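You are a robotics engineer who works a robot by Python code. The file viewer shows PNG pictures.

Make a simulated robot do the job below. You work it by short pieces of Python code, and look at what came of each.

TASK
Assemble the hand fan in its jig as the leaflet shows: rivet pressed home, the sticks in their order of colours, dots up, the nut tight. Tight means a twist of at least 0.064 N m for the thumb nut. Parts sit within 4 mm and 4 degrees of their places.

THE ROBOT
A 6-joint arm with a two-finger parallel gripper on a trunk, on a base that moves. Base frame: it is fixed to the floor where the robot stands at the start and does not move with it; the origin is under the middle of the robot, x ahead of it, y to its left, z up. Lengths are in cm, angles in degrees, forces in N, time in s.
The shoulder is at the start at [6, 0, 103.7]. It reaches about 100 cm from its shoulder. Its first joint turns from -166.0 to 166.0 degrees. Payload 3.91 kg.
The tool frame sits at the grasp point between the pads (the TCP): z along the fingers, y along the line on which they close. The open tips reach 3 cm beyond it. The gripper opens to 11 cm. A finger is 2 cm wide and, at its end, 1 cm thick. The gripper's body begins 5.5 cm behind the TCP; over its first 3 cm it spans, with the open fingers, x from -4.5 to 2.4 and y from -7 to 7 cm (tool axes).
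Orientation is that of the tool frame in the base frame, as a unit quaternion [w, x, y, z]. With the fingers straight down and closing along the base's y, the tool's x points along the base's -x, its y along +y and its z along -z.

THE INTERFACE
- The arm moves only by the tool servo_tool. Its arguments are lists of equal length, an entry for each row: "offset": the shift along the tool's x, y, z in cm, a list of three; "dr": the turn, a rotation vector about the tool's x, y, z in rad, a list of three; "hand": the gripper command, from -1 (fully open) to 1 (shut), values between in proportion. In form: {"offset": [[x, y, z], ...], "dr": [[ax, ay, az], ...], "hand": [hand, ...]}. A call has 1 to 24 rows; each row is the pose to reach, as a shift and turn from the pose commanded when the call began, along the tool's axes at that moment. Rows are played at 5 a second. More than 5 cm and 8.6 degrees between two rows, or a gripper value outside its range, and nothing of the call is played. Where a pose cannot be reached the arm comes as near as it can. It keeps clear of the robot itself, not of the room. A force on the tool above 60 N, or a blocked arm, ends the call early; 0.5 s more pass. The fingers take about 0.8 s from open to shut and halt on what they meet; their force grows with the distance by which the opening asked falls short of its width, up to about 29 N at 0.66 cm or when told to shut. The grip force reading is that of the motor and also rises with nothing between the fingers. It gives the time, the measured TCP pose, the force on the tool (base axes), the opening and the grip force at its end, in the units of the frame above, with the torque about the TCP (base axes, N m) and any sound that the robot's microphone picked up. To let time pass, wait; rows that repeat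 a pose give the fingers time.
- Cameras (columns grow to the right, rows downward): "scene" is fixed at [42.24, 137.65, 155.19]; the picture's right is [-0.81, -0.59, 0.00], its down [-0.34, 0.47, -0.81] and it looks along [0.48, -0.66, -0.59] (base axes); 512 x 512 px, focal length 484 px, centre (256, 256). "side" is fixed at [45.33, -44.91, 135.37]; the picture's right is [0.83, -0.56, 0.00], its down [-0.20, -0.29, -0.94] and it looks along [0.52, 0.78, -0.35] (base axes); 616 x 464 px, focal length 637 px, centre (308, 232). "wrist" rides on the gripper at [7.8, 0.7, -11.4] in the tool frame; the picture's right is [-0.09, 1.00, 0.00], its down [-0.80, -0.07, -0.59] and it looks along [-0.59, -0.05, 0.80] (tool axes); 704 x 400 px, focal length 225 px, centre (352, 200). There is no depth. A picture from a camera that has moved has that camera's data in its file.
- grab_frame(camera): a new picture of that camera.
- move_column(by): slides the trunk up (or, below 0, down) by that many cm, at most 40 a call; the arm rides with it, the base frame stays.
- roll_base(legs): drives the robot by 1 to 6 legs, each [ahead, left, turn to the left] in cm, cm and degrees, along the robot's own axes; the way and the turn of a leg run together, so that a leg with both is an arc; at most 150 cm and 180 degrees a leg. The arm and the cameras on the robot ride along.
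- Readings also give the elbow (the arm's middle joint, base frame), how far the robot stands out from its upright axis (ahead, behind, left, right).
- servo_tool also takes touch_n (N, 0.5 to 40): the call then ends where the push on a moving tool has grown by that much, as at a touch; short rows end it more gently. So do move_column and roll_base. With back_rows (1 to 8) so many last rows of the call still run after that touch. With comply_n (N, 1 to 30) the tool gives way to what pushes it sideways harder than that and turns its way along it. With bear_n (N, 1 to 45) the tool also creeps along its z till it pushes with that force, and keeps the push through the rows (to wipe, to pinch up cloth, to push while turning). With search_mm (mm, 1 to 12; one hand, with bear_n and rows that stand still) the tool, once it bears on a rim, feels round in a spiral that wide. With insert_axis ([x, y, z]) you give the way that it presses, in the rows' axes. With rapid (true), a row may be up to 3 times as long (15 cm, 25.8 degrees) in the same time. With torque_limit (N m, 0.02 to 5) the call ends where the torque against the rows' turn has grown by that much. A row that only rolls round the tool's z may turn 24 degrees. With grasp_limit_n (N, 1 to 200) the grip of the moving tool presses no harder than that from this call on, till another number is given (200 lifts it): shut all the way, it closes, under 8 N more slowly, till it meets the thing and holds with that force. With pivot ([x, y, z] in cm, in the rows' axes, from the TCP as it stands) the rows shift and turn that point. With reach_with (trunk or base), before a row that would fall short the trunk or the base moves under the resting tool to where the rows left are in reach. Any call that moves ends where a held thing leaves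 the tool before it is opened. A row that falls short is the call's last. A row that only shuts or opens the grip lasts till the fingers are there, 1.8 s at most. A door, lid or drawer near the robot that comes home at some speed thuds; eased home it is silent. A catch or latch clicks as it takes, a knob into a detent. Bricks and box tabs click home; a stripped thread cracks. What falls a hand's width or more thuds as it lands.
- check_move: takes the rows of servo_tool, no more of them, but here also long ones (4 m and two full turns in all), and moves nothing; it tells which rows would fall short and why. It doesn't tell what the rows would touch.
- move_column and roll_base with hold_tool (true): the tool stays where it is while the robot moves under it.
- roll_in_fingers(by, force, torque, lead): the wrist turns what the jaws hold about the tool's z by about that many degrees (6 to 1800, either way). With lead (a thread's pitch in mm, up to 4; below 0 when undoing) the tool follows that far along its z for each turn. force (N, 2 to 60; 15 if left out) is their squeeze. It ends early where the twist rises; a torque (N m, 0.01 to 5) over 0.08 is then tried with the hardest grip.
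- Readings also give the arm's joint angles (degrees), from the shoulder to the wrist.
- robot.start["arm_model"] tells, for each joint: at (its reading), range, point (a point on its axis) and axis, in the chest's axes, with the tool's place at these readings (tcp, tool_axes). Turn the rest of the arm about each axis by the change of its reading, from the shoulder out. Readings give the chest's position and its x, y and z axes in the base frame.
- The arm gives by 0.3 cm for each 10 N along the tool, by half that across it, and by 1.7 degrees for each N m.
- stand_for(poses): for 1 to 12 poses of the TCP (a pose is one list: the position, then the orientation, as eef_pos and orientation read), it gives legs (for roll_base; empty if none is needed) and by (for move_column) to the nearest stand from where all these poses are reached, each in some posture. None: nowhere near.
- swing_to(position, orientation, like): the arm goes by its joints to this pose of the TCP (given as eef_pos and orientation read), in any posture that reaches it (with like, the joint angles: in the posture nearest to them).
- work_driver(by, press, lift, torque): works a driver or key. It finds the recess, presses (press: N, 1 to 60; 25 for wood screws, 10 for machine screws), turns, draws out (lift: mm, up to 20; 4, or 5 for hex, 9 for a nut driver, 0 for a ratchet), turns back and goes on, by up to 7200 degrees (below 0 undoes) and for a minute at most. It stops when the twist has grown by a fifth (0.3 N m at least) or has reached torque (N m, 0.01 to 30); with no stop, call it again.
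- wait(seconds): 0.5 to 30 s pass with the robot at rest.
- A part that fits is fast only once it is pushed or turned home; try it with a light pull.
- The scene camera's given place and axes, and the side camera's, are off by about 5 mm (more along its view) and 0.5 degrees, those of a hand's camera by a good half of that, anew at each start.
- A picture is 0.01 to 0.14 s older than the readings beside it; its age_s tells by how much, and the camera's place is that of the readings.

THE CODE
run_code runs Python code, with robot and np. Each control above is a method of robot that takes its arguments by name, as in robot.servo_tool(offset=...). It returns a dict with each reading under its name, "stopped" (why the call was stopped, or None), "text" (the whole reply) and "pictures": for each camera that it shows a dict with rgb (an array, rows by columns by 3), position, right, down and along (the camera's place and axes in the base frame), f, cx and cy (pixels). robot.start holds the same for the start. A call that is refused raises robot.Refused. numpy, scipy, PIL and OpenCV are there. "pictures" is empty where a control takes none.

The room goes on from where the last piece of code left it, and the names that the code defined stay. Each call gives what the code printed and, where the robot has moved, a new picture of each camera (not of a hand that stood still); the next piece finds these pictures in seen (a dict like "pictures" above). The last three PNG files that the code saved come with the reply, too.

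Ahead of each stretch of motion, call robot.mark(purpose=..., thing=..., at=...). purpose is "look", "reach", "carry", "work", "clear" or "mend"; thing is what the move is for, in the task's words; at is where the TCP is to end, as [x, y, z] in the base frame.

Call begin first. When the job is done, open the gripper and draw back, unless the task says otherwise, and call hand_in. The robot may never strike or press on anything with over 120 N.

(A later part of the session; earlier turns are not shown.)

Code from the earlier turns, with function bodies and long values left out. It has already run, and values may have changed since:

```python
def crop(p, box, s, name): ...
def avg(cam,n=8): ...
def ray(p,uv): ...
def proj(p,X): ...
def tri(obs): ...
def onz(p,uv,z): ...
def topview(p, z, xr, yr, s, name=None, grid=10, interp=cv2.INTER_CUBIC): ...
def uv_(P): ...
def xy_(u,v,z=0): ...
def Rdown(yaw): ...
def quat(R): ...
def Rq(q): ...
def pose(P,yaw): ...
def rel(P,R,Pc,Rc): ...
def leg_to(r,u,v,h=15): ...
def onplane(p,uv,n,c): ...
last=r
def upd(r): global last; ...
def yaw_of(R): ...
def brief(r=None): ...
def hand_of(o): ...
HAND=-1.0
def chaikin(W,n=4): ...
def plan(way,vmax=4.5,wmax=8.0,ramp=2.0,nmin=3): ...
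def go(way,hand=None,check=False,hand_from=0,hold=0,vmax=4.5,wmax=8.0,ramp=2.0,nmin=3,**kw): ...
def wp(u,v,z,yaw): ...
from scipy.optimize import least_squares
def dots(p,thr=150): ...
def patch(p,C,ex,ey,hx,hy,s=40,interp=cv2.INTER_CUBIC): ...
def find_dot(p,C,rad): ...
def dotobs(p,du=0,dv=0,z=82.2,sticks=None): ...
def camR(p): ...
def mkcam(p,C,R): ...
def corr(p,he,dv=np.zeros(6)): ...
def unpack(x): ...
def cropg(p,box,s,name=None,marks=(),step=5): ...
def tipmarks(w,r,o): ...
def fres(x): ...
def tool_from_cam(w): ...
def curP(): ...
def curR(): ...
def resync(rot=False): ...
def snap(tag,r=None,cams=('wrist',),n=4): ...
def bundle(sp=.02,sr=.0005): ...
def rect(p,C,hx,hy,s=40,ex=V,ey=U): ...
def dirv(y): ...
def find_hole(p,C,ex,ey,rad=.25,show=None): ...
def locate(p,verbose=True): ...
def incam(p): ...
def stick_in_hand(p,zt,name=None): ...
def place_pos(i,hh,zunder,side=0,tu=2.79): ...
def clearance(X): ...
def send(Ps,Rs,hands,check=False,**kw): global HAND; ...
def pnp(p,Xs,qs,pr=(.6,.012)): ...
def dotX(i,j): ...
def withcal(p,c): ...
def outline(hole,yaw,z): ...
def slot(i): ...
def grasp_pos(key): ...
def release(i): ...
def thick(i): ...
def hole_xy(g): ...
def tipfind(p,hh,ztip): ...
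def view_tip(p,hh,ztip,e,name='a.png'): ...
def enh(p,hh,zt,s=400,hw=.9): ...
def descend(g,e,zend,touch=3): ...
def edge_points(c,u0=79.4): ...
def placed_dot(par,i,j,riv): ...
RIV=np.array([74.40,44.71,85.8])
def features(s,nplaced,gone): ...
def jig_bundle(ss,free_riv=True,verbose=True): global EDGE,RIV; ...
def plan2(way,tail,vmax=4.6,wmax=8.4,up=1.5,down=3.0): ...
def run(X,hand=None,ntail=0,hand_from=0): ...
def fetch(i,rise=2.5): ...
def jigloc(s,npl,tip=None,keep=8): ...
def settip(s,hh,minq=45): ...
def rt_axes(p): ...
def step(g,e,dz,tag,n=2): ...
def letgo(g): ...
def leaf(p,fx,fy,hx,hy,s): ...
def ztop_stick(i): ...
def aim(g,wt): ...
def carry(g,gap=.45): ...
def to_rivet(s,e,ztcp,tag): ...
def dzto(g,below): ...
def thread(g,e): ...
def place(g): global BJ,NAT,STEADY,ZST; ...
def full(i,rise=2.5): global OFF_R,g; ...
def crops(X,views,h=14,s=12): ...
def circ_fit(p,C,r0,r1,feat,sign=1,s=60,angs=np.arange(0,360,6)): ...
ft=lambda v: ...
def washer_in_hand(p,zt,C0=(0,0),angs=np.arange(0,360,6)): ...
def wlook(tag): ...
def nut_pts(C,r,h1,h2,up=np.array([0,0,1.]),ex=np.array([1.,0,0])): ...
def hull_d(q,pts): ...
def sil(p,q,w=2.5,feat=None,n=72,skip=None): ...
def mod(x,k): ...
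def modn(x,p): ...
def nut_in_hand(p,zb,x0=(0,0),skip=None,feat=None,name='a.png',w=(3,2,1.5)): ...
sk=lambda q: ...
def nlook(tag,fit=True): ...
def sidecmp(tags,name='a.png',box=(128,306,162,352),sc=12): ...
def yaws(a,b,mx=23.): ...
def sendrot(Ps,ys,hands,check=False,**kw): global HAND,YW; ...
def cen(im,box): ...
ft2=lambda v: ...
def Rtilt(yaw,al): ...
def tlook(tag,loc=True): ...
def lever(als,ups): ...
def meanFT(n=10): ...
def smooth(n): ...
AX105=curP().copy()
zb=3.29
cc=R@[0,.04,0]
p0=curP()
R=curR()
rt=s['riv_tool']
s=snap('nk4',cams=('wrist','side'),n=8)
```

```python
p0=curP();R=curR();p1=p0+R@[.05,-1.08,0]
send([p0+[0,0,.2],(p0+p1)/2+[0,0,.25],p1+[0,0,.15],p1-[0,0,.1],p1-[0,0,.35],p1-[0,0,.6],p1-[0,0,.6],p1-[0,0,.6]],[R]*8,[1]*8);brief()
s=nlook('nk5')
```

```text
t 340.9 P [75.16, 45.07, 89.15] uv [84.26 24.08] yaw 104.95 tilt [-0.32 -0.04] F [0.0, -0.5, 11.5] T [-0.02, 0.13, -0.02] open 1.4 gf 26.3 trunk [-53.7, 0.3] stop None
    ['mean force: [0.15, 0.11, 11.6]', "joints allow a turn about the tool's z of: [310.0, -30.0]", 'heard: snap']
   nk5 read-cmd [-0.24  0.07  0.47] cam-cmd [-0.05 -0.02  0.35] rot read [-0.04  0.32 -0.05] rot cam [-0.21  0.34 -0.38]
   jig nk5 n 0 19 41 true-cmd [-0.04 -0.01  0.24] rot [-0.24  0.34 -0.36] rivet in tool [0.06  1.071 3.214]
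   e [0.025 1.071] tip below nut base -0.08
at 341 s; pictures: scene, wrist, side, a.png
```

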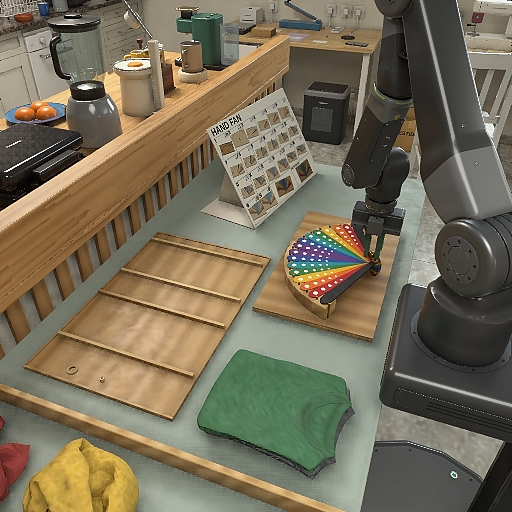

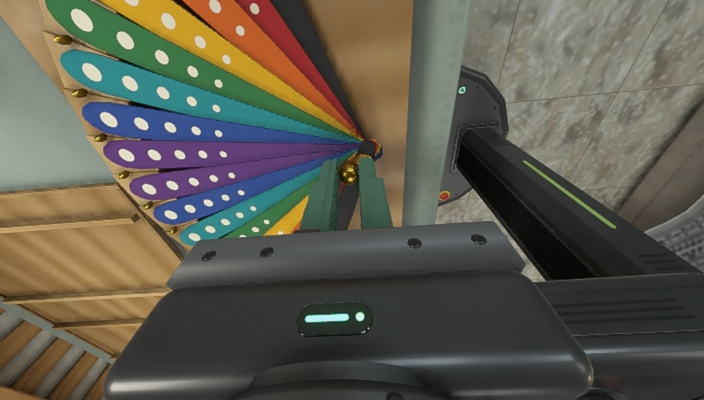

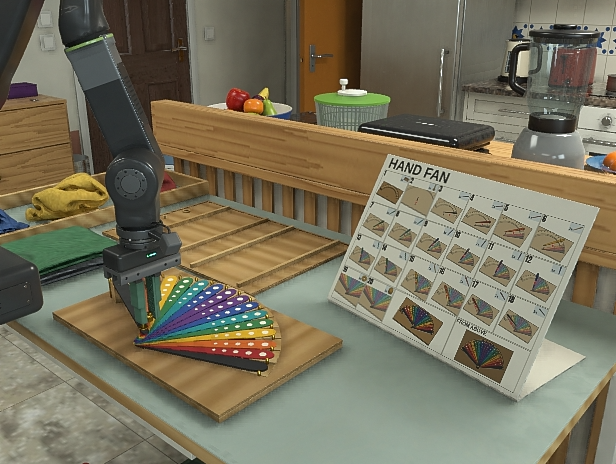

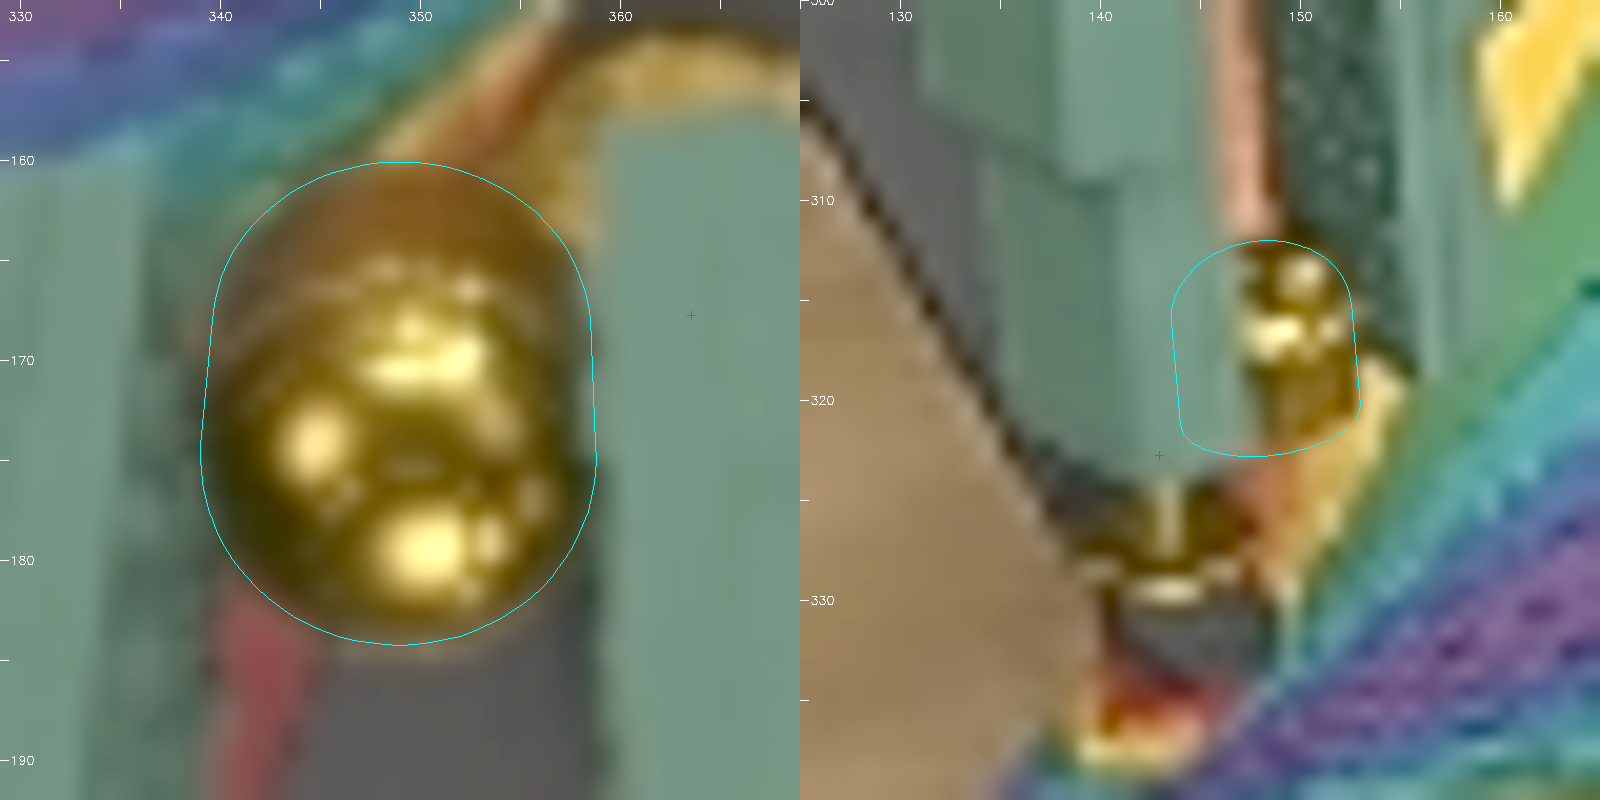

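```python
p0=curP();R=curR();pp=p0.copy()
robot.mark(purpose='look',thing='rivet',at=p0.tolist())
def mf():
    for l in last['text'].split('\n'):
        if l.startswith('mean force'): return curR().T@np.array(eval(l.split(':')[1]))
def heard(): return [l for l in last['text'].split('\n') if 'heard' in l]
p1=p0+R@[0,.07,0]
send([p1]*4,[R]*4,[1]*4);print(mf().round(2),heard(),last['ft_torque'])
```

```text
[ -0.8   -2.4  -11.96] [] [-0.01, 0.11, 0.01]
at 342 s; pictures: scene, wrist, side
```

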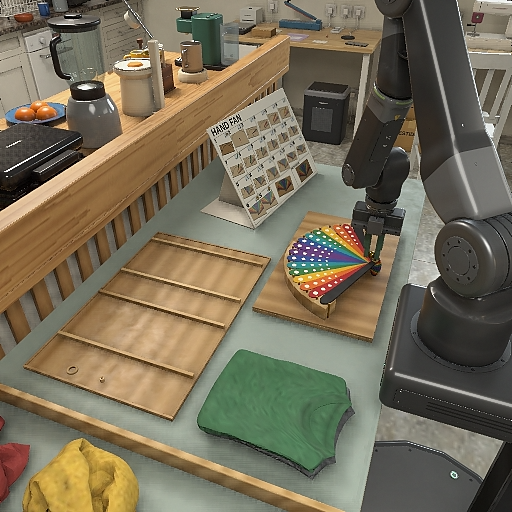

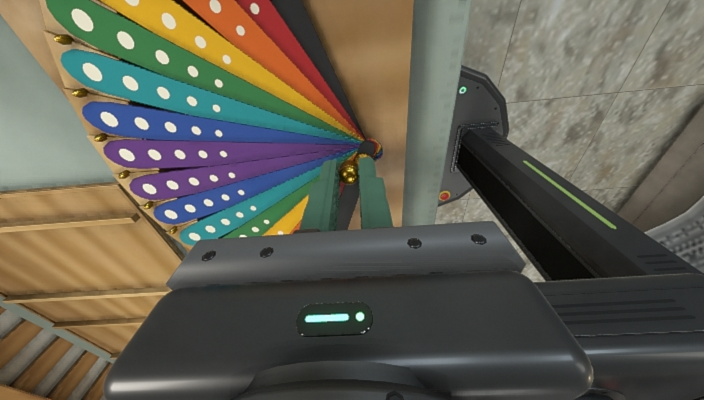

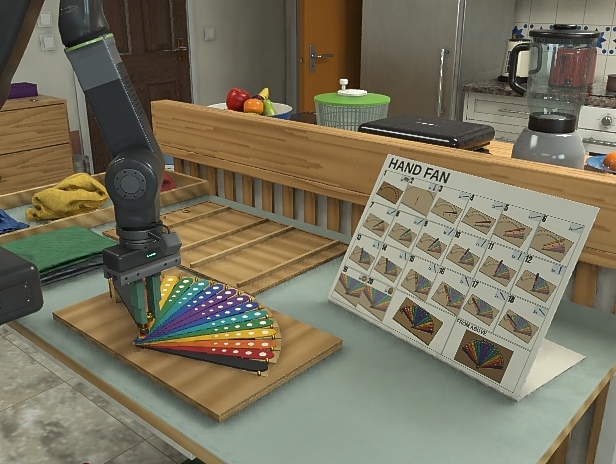

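```python
p1=pp+R@[0,.16,0]
send([p1]*4,[R]*4,[1]*4);print(mf().round(2),heard(),last['ft_torque'])
```

```text
[ -0.96  -2.71 -11.2 ] [] [0.02, 0.06, 0.05]
at 343 s; pictures: scene, wrist, side
```

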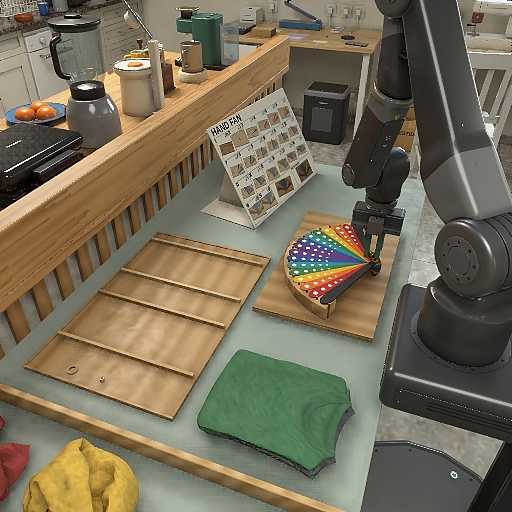

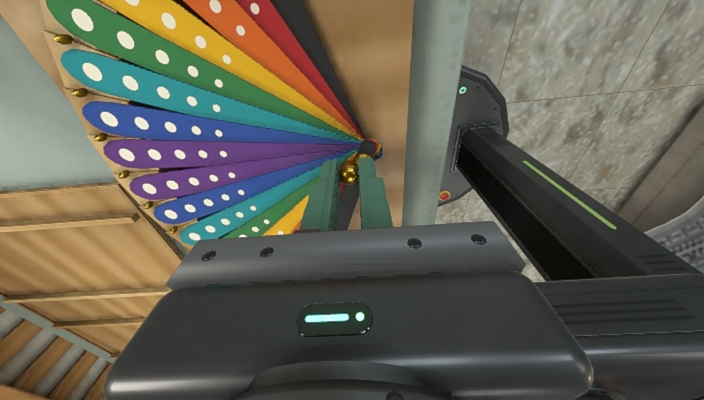

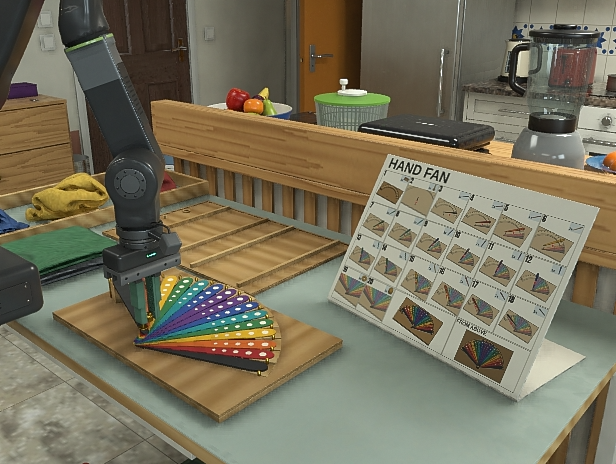

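```python
p0=curP();R=curR()
q1=pp+[0,0,.62];q2=pp+R@[0,-1.05,0]
send([pp+[0,0,.25],q1,q2+[0,0,.62],q2+[0,0,.25],q2-[0,0,.05],q2-[0,0,.05]],[R]*6,[1]*6);brief()
s=nlook('nk6')
assert not heard()
p0=curP()
send([p0+R@[0,.025*k,0] for k in range(1,15)],[R]*14,[1]*14,touch_n=1.5);brief();print(R.T@last['force'])
s=nlook('nk7')
```

```text
t 344.0 P [76.24, 45.37, 88.77] uv [85.38 24.09] yaw 104.86 tilt [-0.09  0.07] F [0.3, -1.2, 0.4] T [-0.02, -0.04, -0.01] open 1.4 gf 25.8 trunk [-53.7, 0.3] stop None
    ["joints allow a turn about the tool's z of: [300.0, -40.0]"]
   nk6 read-cmd [-0.18  0.1   0.14] cam-cmd [0.07 0.05 0.01] rot read [ 0.07  0.09 -0.14] rot cam [-0.07  0.13 -0.41]
   jig nk6 n 0 19 40 true-cmd [-0.02 -0.13 -0.03] rot [-0.12  0.15 -0.34] rivet in tool [-0.043  2.124  2.901]
   e [-0.078  2.124] tip below nut base -0.39
t 347.0 P [75.96, 45.16, 88.78] uv [85.06 23.96] yaw 104.86 tilt [-0.09  0.07] F [-0.8, 0.1, 0.0] T [0.02, -0.01, 0.0] open 1.4 gf 26.1 trunk [-53.7, 0.3] stop None
    ["joints allow a turn about the tool's z of: [310.0, -40.0]", 'heard: pop']
[-0.304  0.747  0.   ]
   nk7 read-cmd [-0.12 -0.02  0.15] cam-cmd [-0.06  0.01  0.08] rot read [ 0.07  0.09 -0.14] rot cam [-0.02  0.06 -0.38]
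   jig nk7 n 0 19 41 true-cmd [ 0.03 -0.14 -0.01] rot [-0.04  0.24 -0.37] rivet in tool [-0.07   1.815  2.919]
   e [-0.105  1.815] tip below nut base -0.37
at 347 s; pictures: scene, wrist, side, a.png
```

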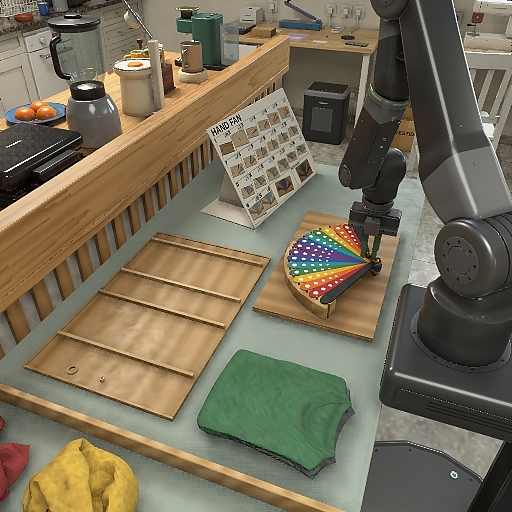

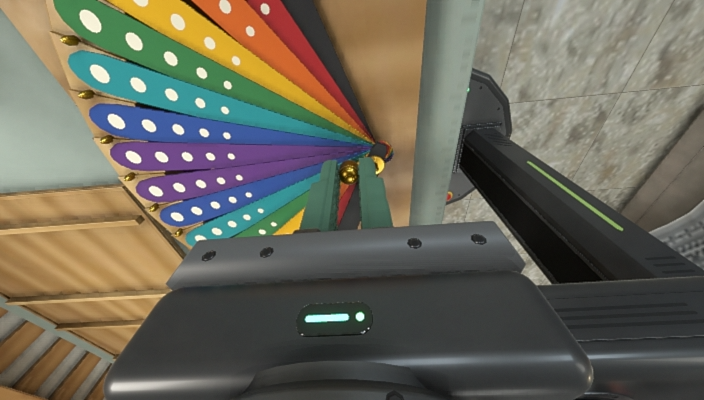

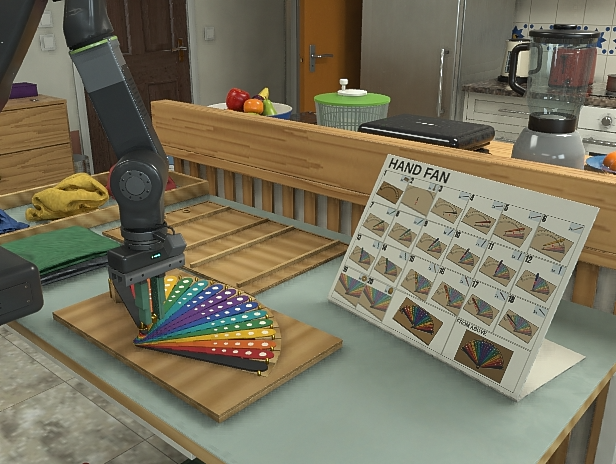

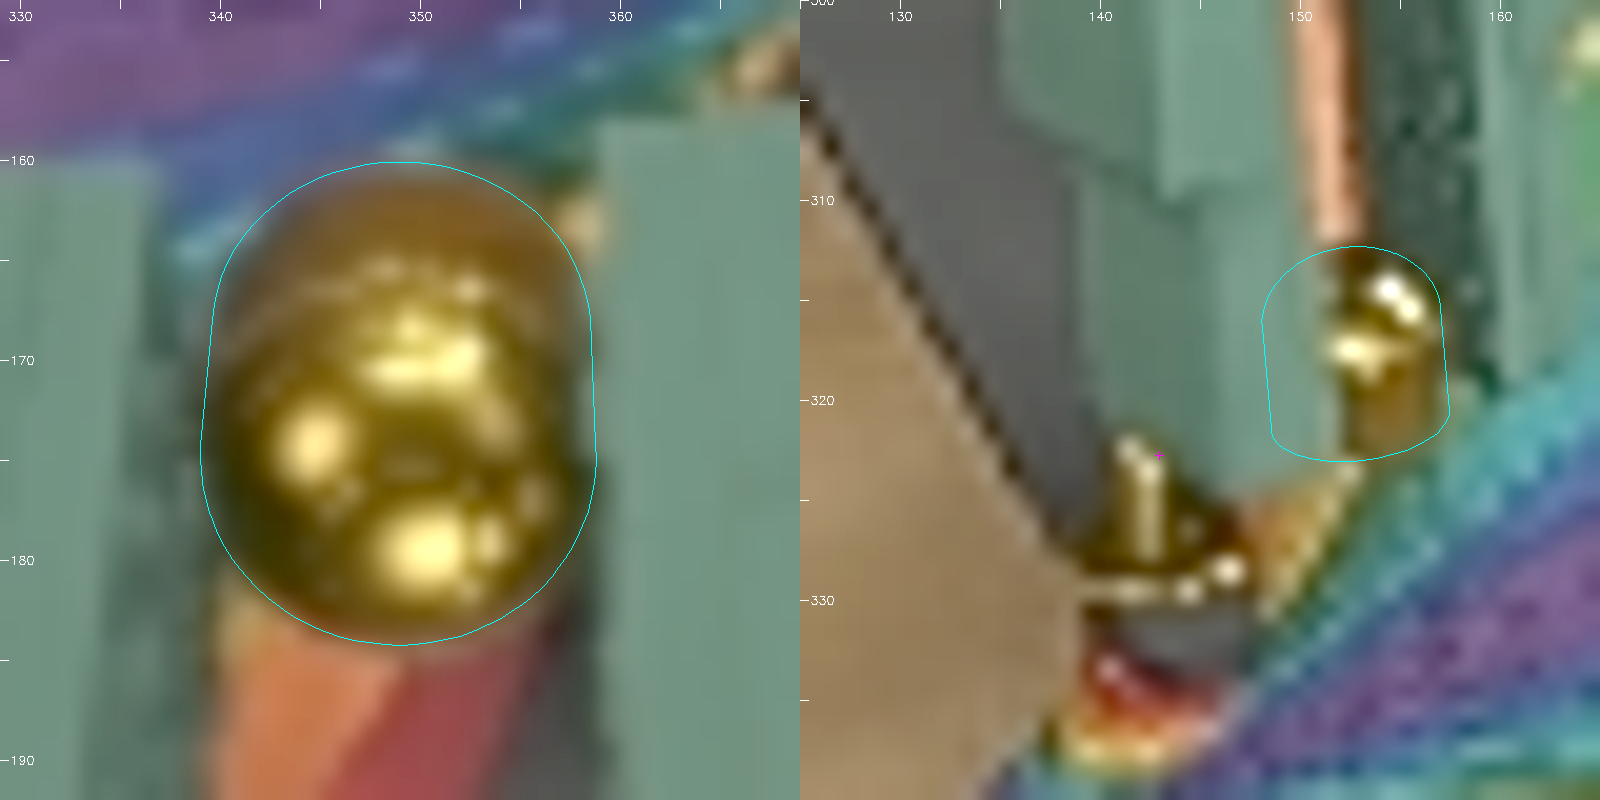

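```python
p0=curP();R=curR();robot.mark(purpose='mend',thing='rivet',at=pp.tolist())
b=p0+R@[0,-.15,0];pq=pp+R@[0,-.05,0]
send([b+[0,0,.1],b+[0,0,.7],(b+pq)/2+[0,0,.8],pq+[0,0,.7],pq+[0,0,.45],pq+[0,0,.2],pq,pq,pq],[R]*9,[1]*9);brief()
ok='snap' in last['text'] and 'pop' not in last['text']
s=snap('nk8',cams=('wrist','side'),n=6)
if ok:
    tg=AX105+R@[-.03,0,0];tg[2]=RIV[2]+zb+.2+.06
    robot.mark(purpose='carry',thing='thumb nut',at=(tg-[0,0,.2]).tolist())
    up=tg[2]+.35
    send([pq+[0,0,.3],pq+[0,0,.65],np.r_[(pq*.8+tg*.2)[:2],up],np.r_[(pq*.25+tg*.75)[:2],up],tg+[0,0,.2],tg+[0,0,.05],tg,tg],[R]*8,[1]*8,grasp_limit_n=7.5);brief()
    s=nlook('nk9')
```

```text
t 348.9 P [75.29, 44.89, 89.14] uv [84.34 23.87] yaw 104.79 tilt [-0.41  0.03] F [0.5, 0.4, 12.2] T [-0.04, 0.07, -0.04] open 1.4 gf 26.1 trunk [-53.7, 0.3] stop None
    ['mean force: [0.59, -0.07, 11.56]', "joints allow a turn about the tool's z of: [310.0, -30.0]", 'heard: snap']
   nk8 read-cmd [-0.16 -0.12  0.46] cam-cmd [0.04 0.05 0.39] rot read [ 0.03  0.41 -0.21] rot cam [-0.18  0.27 -0.39]
t 350.6 P [74.28, 44.68, 89.43] uv [83.31 23.93] yaw 104.79 tilt [-0.41  0.03] F [-0.7, -0.5, 0.6] T [0.03, -0.01, 0.0] open 1.44 gf 8.7 trunk [-53.7, 0.3] stop None
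    ["joints allow a turn about the tool's z of: [310.0, -30.0]"]
   nk9 read-cmd [-0.09 -0.08  0.17] cam-cmd [ 0.19 -0.06 -0.  ] rot read [ 0.03  0.41 -0.21] rot cam [ 0.04  0.25 -0.36]
   jig nk9 n 0 14 42 true-cmd [ 0.04 -0.11 -0.09] rot [-0.01  0.43 -0.38] rivet in tool [-0.002  0.06   3.458]
   e [-0.037  0.06 ] tip below nut base 0.17
at 351 s; pictures: scene, wrist, side, a.png
```

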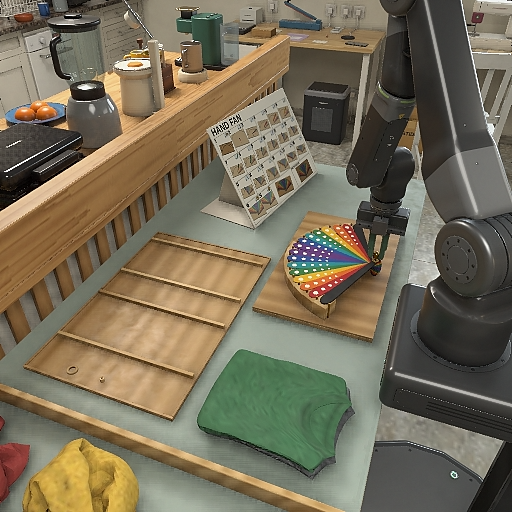

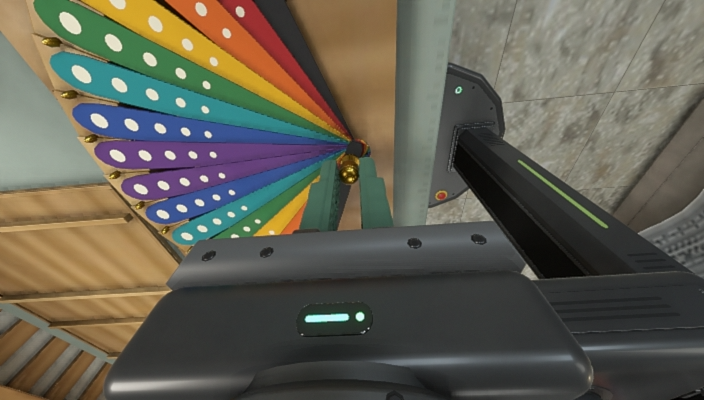

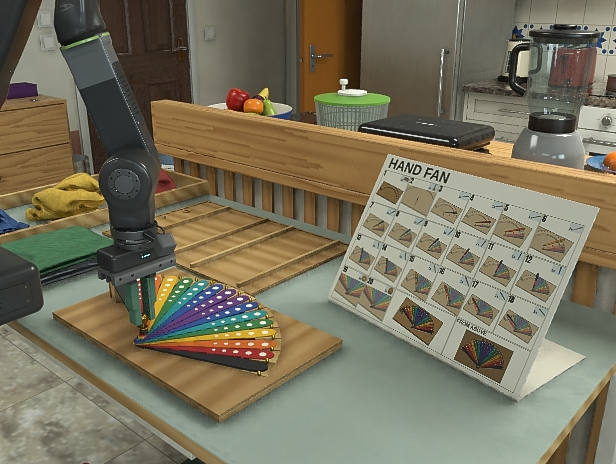

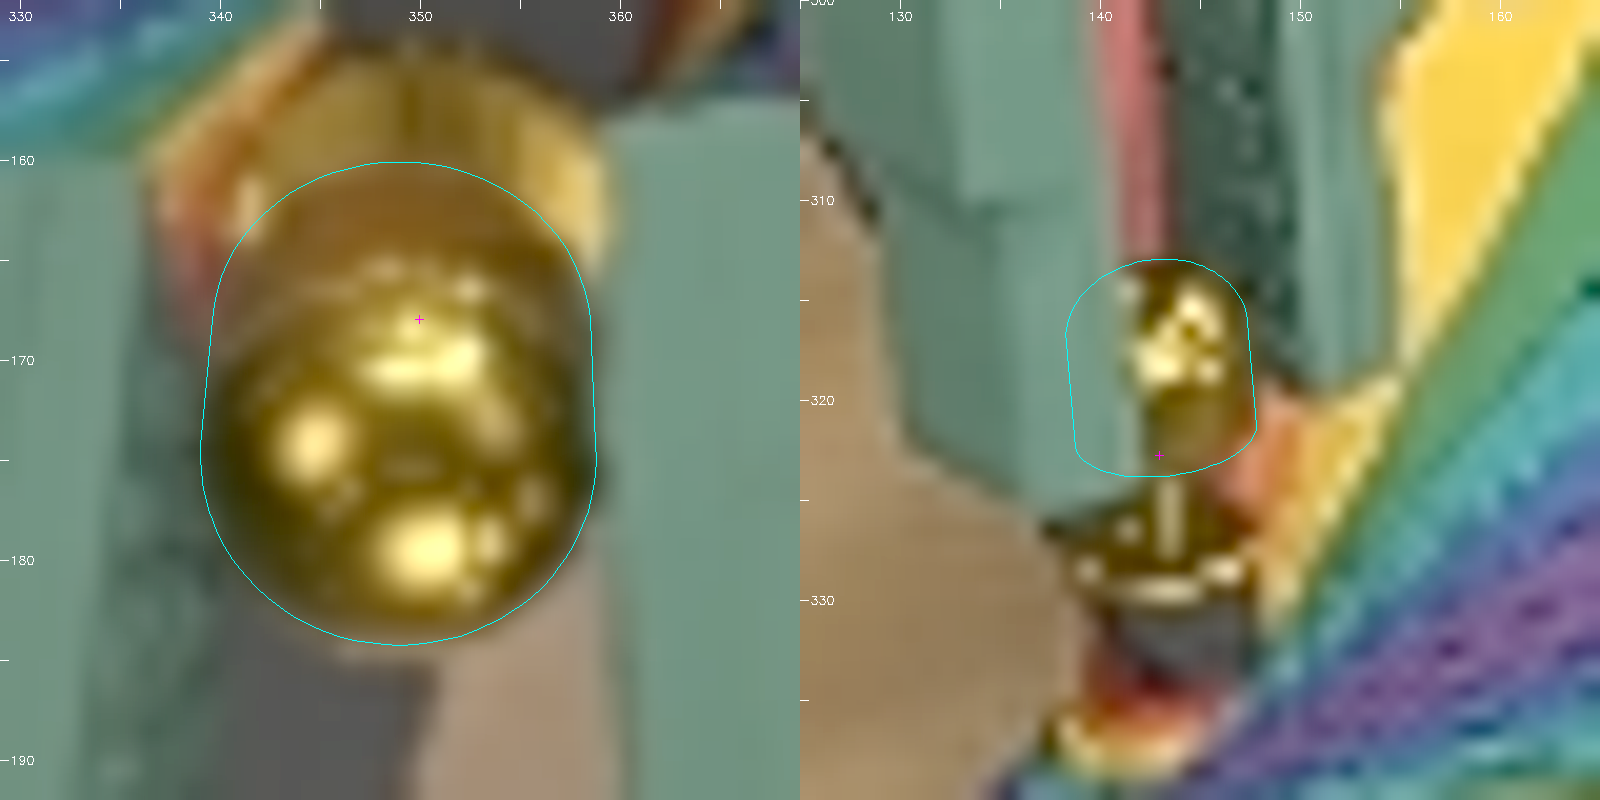

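```python
p0=curP();R=curR();cc=R@[-.015,.04,0]
send([p0+cc-[0,0,d] for d in (.06,.13,.13)],[R]*3,[1]*3);brief()
s=nlook('nk10')
```

```text
t 351.3 P [74.29, 44.62, 89.26] uv [83.31 23.87] yaw 104.79 tilt [-0.41  0.03] F [-0.7, -0.3, -0.6] T [0.0, 0.0, 0.0] open 1.44 gf 8.8 trunk [-53.7, 0.3] stop None
    ["joints allow a turn about the tool's z of: [310.0, -30.0]"]
   nk10 read-cmd [-0.04 -0.15  0.13] cam-cmd [-0.01 -0.02  0.07] rot read [ 0.03  0.41 -0.21] rot cam [-0.01  0.25 -0.46]
   jig nk10 n 0 13 42 true-cmd [-0.   -0.17 -0.02] rot [-0.04  0.37 -0.41] rivet in tool [-0.039 -0.031  3.403]
   e [-0.074 -0.031] tip below nut base 0.11
at 351 s; pictures: scene, wrist, side, a.png
```

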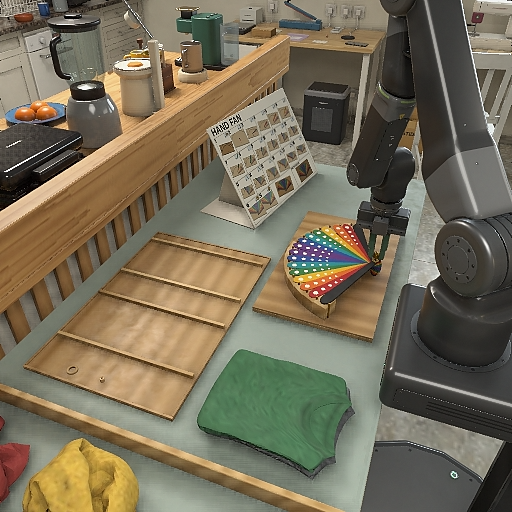

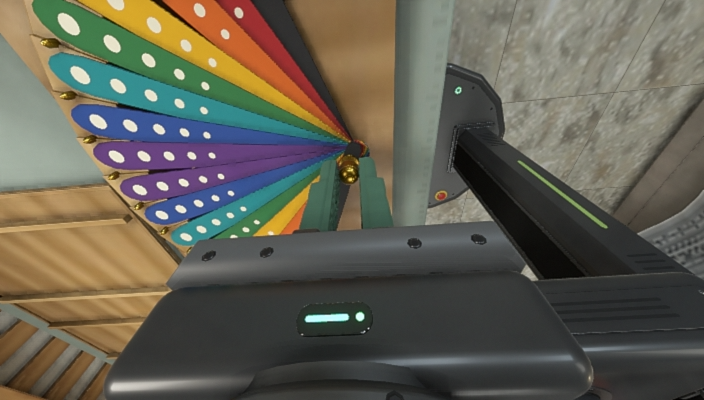

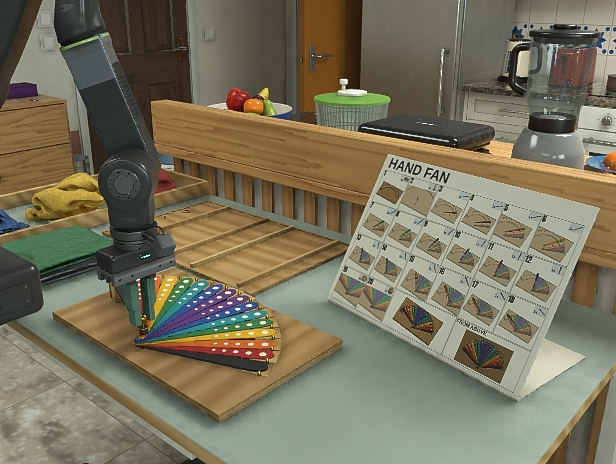

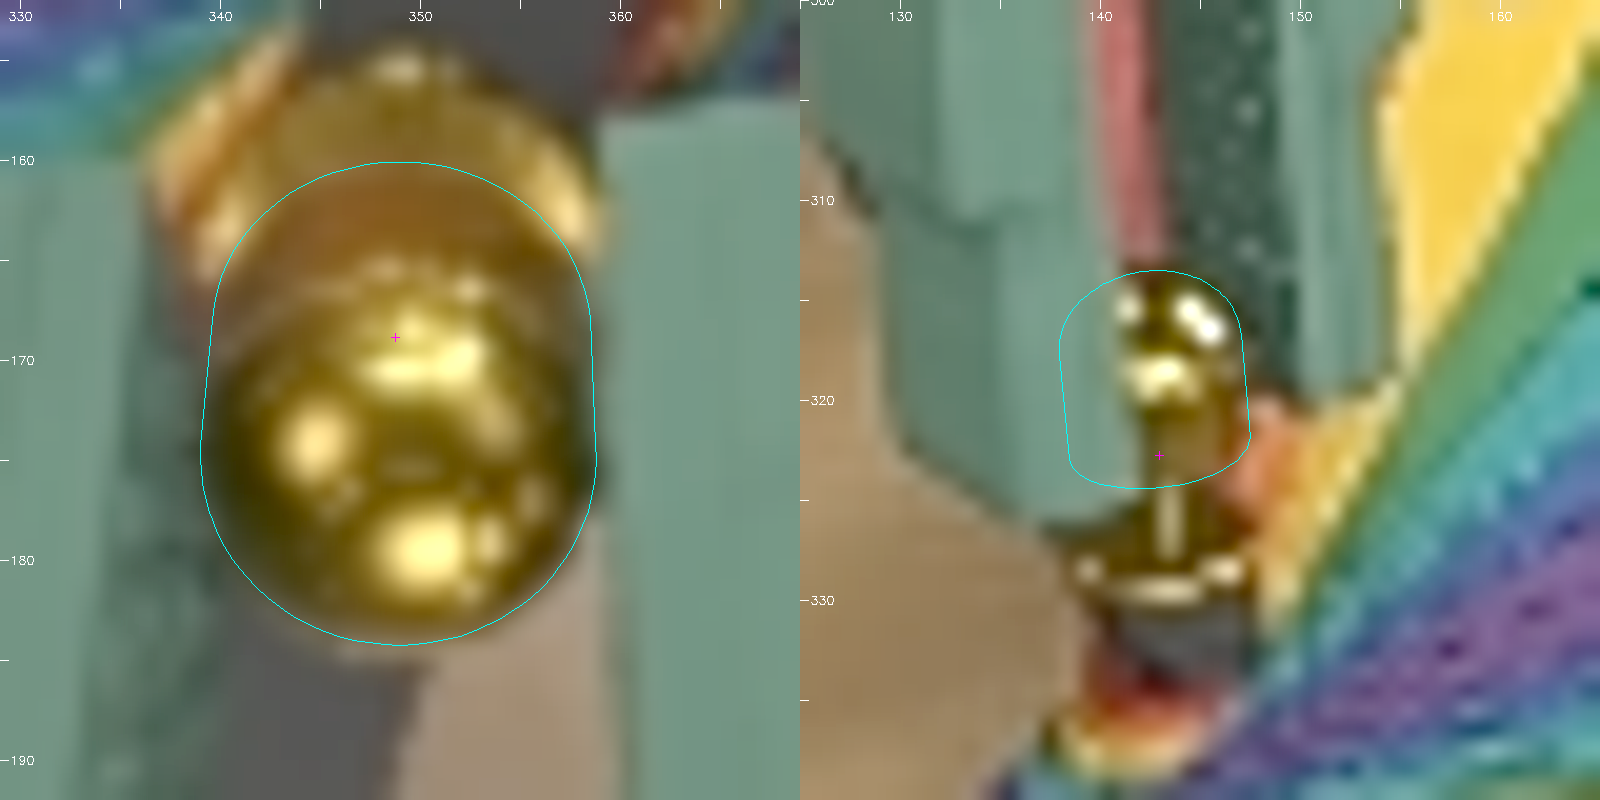

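```python
p0=curP();R=curR();cc=R@[-.025,-.005,0]
send([p0+cc-[0,0,d] for d in (.06,.06)],[R]*2,[1]*2);brief()
s=nlook('nk11')
```

```text
t 351.9 P [74.36, 44.74, 89.24] uv [83.41 23.97] yaw 104.79 tilt [-0.41  0.03] F [-0.4, 0.1, -1.1] T [0.01, 0.0, 0.0] open 1.44 gf 9.2 trunk [-53.7, 0.3] stop None
    ["joints allow a turn about the tool's z of: [310.0, -30.0]"]
   nk11 read-cmd [ 0.03 -0.05  0.17] cam-cmd [0.13 0.01 0.04] rot read [ 0.03  0.41 -0.21] rot cam [-0.06  0.32 -0.35]
   jig nk11 n 0 13 42 true-cmd [ 0.01 -0.11 -0.03] rot [-0.06  0.41 -0.39] rivet in tool [0.037 0.003 3.33 ]
   e [0.002 0.003] tip below nut base 0.04
at 352 s; pictures: scene, wrist, side, a.png
```

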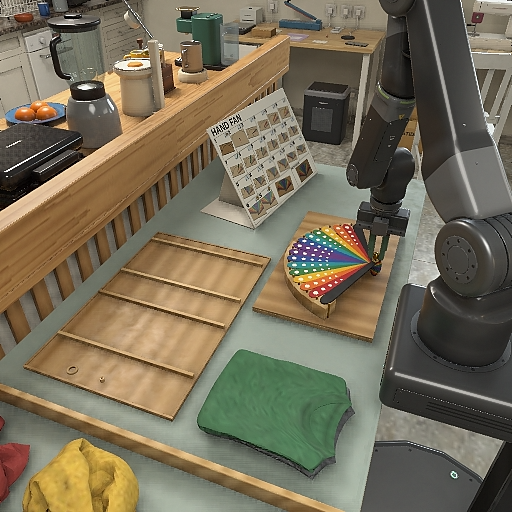

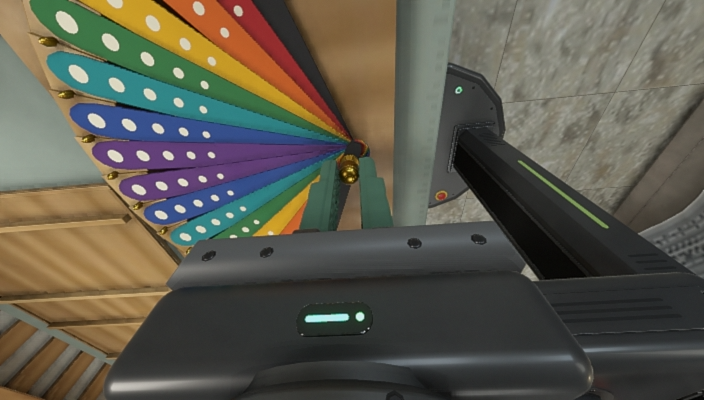

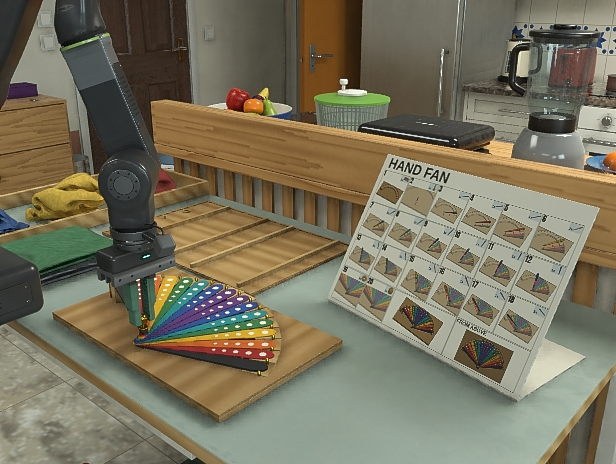

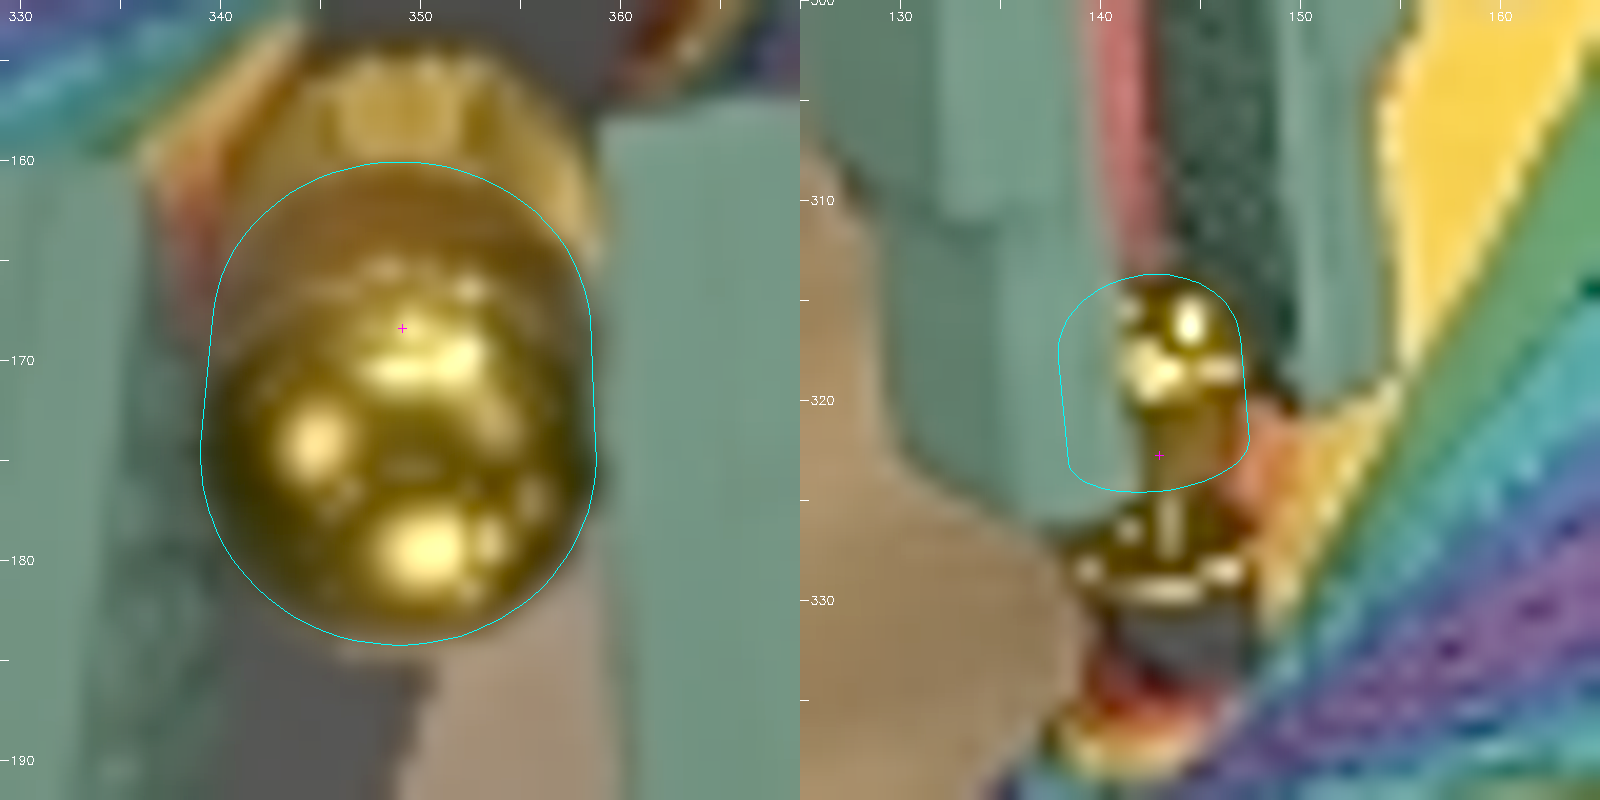

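```python
send([curP()],[curR()],[hand_of(1.85)]);brief()
zb0=zb;zb=3.6
s=nlook('nk12');sidecmp(['nr1','nk11','nk12'],box=(132,308,154,340),sc=19,name='b.png')
```

```text
t 352.9 P [74.34, 44.77, 89.23] uv [83.39 24.  ] yaw 104.79 tilt [-0.03 -0.41] F [0.7, 0.1, 1.0] T [0.0, 0.0, -0.04] open 1.85 gf 0.0 trunk [-53.7, 0.3] stop None
    ['mean force: [-0.14, -0.18, 0.02]', "joints allow a turn about the tool's z of: [310.0, -30.0]"]
   nk12 read-cmd [ 0.01 -0.02  0.16] cam-cmd [ 0.1  -0.11 -0.02] rot read [-0.41  0.03 -0.21] rot cam [-0.47  0.1  -0.3 ]
   jig nk12 n 0 12 42 true-cmd [ 0.04 -0.08 -0.06] rot [-0.4   0.18 -0.37] rivet in tool [0.041 0.045 3.303]
   e [0.006 0.045] tip below nut base -0.30
at 353 s; pictures: scene, wrist, side, a.png, b.png
```

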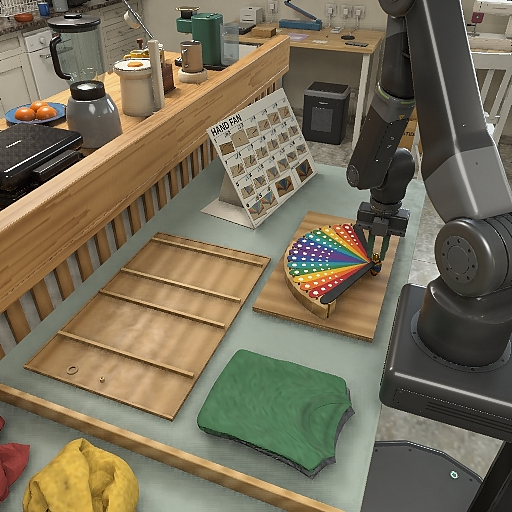

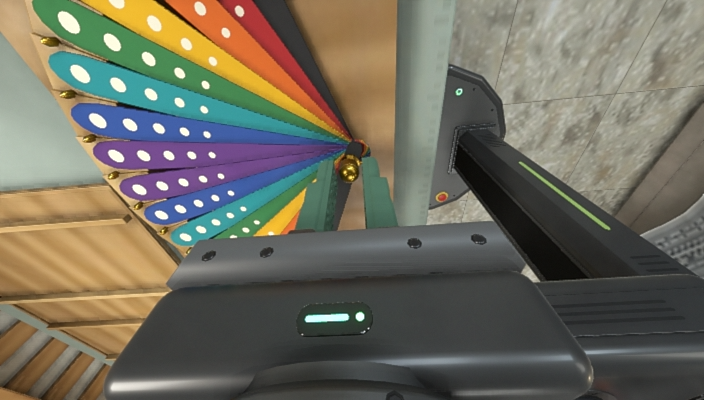

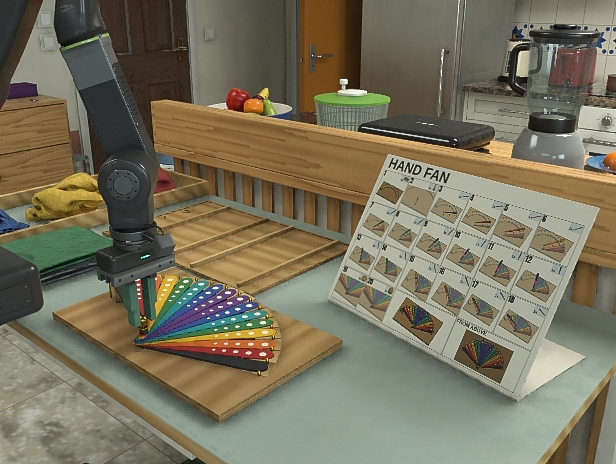

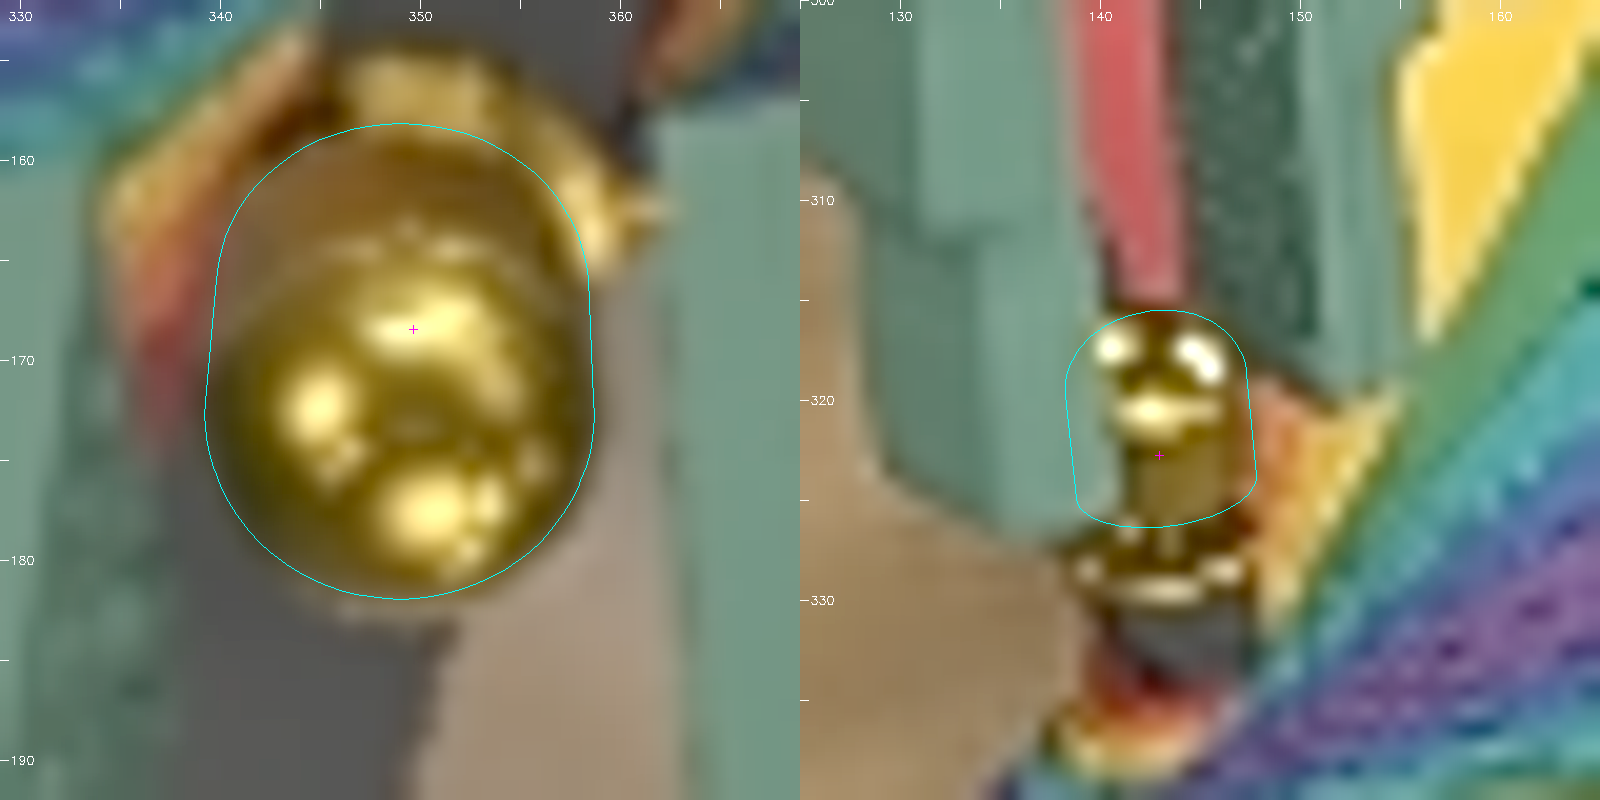

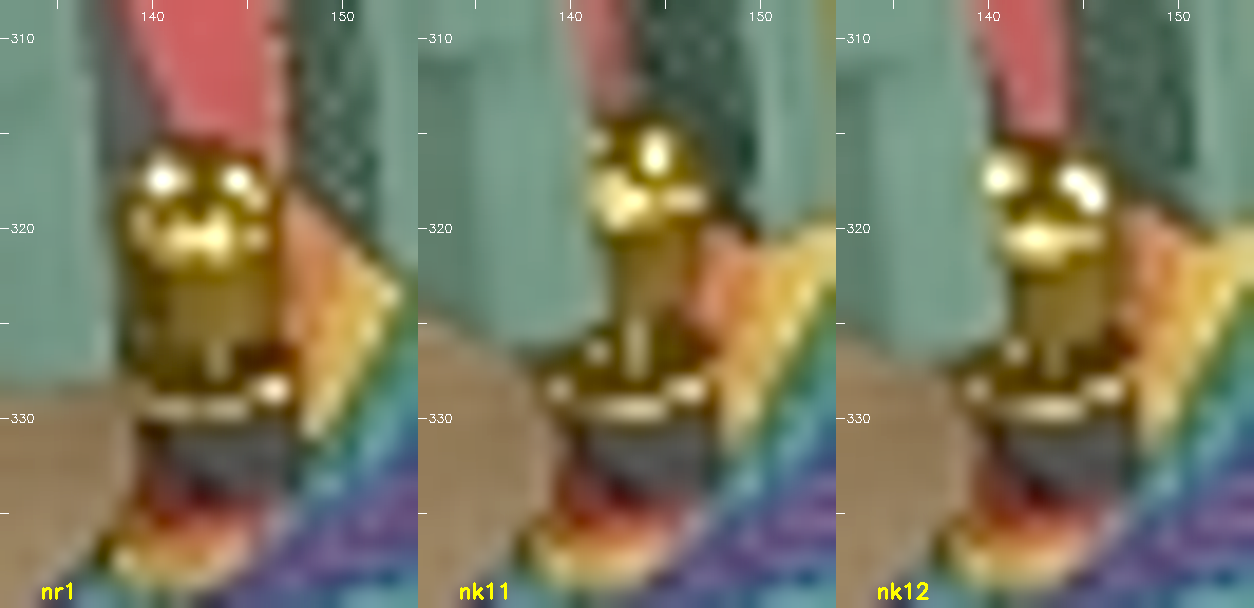

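```python
YW=105.
def nutpos(s,z):
    """nut's axis in the tool from its outline (open fingers) or from the dome's rear edge"""
    c=incam(s['wrist']);x=np.array(s['riv_tool'][:2])
    md=lambda x:proj(c,nut_pts(np.r_[x[:2],z],.69,.92,.53,up=np.array([0,0,-1.])))
    for ww in (2,1.5):
        q=md(x);cy=q[:,1].mean();E=sil(c,q,w=ww,feat=lambda v:255*v[:,2]/(v.sum(1)+1),skip=lambda p:p[1]<cy-1)
        so=least_squares(lambda x:hull_d(md(x),E)/.2,x,loss='soft_l1');x=so.x
    return x,np.median(np.abs(so.fun)),len(E)
print(nutpos(s,3.6),s['riv_tool'])
p0=curP();p1=np.array([74.333,44.765,p0[2]-.24]);print(p0,p1)
robot.mark(purpose='reach',thing='thumb nut',at=p1.tolist())
sendrot([(p0+p1)/2,p1,p1],[YW]*3,[HAND]*3);brief()
zb=3.36;hn=np.array([0,0.])
s=nlook('t0');print(nutpos(s,s['riv_tool'][2]+.3))
```

```text
(array([0.059, 0.02 ]), np.float64(1.0699489364057513), 29) [0.041 0.045 3.303]
[74.326 44.791 89.067] [74.333 44.765 88.827]
t 353.9 P [74.12, 44.61, 88.98] uv [83.14 23.91] yaw 104.79 tilt [-0.03 -0.41] F [0.0, -0.4, 0.4] T [-0.02, 0.0, 0.0] open 1.85 gf 0.0 trunk [-53.7, 0.3] stop None
    ["joints allow a turn about the tool's z of: [310.0, -30.0]"]
   t0 read-cmd [-0.21 -0.16  0.15] cam-cmd [-0.    0.01 -0.08] rot read [-0.41  0.03 -0.21] rot cam [-0.4   0.08 -0.28]
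   jig t0 n 0 12 41 true-cmd [-0.03 -0.1  -0.08] rot [-0.41  0.17 -0.38] rivet in tool [ 0.009 -0.029  3.043]
   e [ 0.009 -0.029] tip below nut base -0.32
(array([ 0.024, -0.059]), np.float64(0.8043777461240609), 29)
at 354 s; pictures: scene, wrist, side, a.png
```

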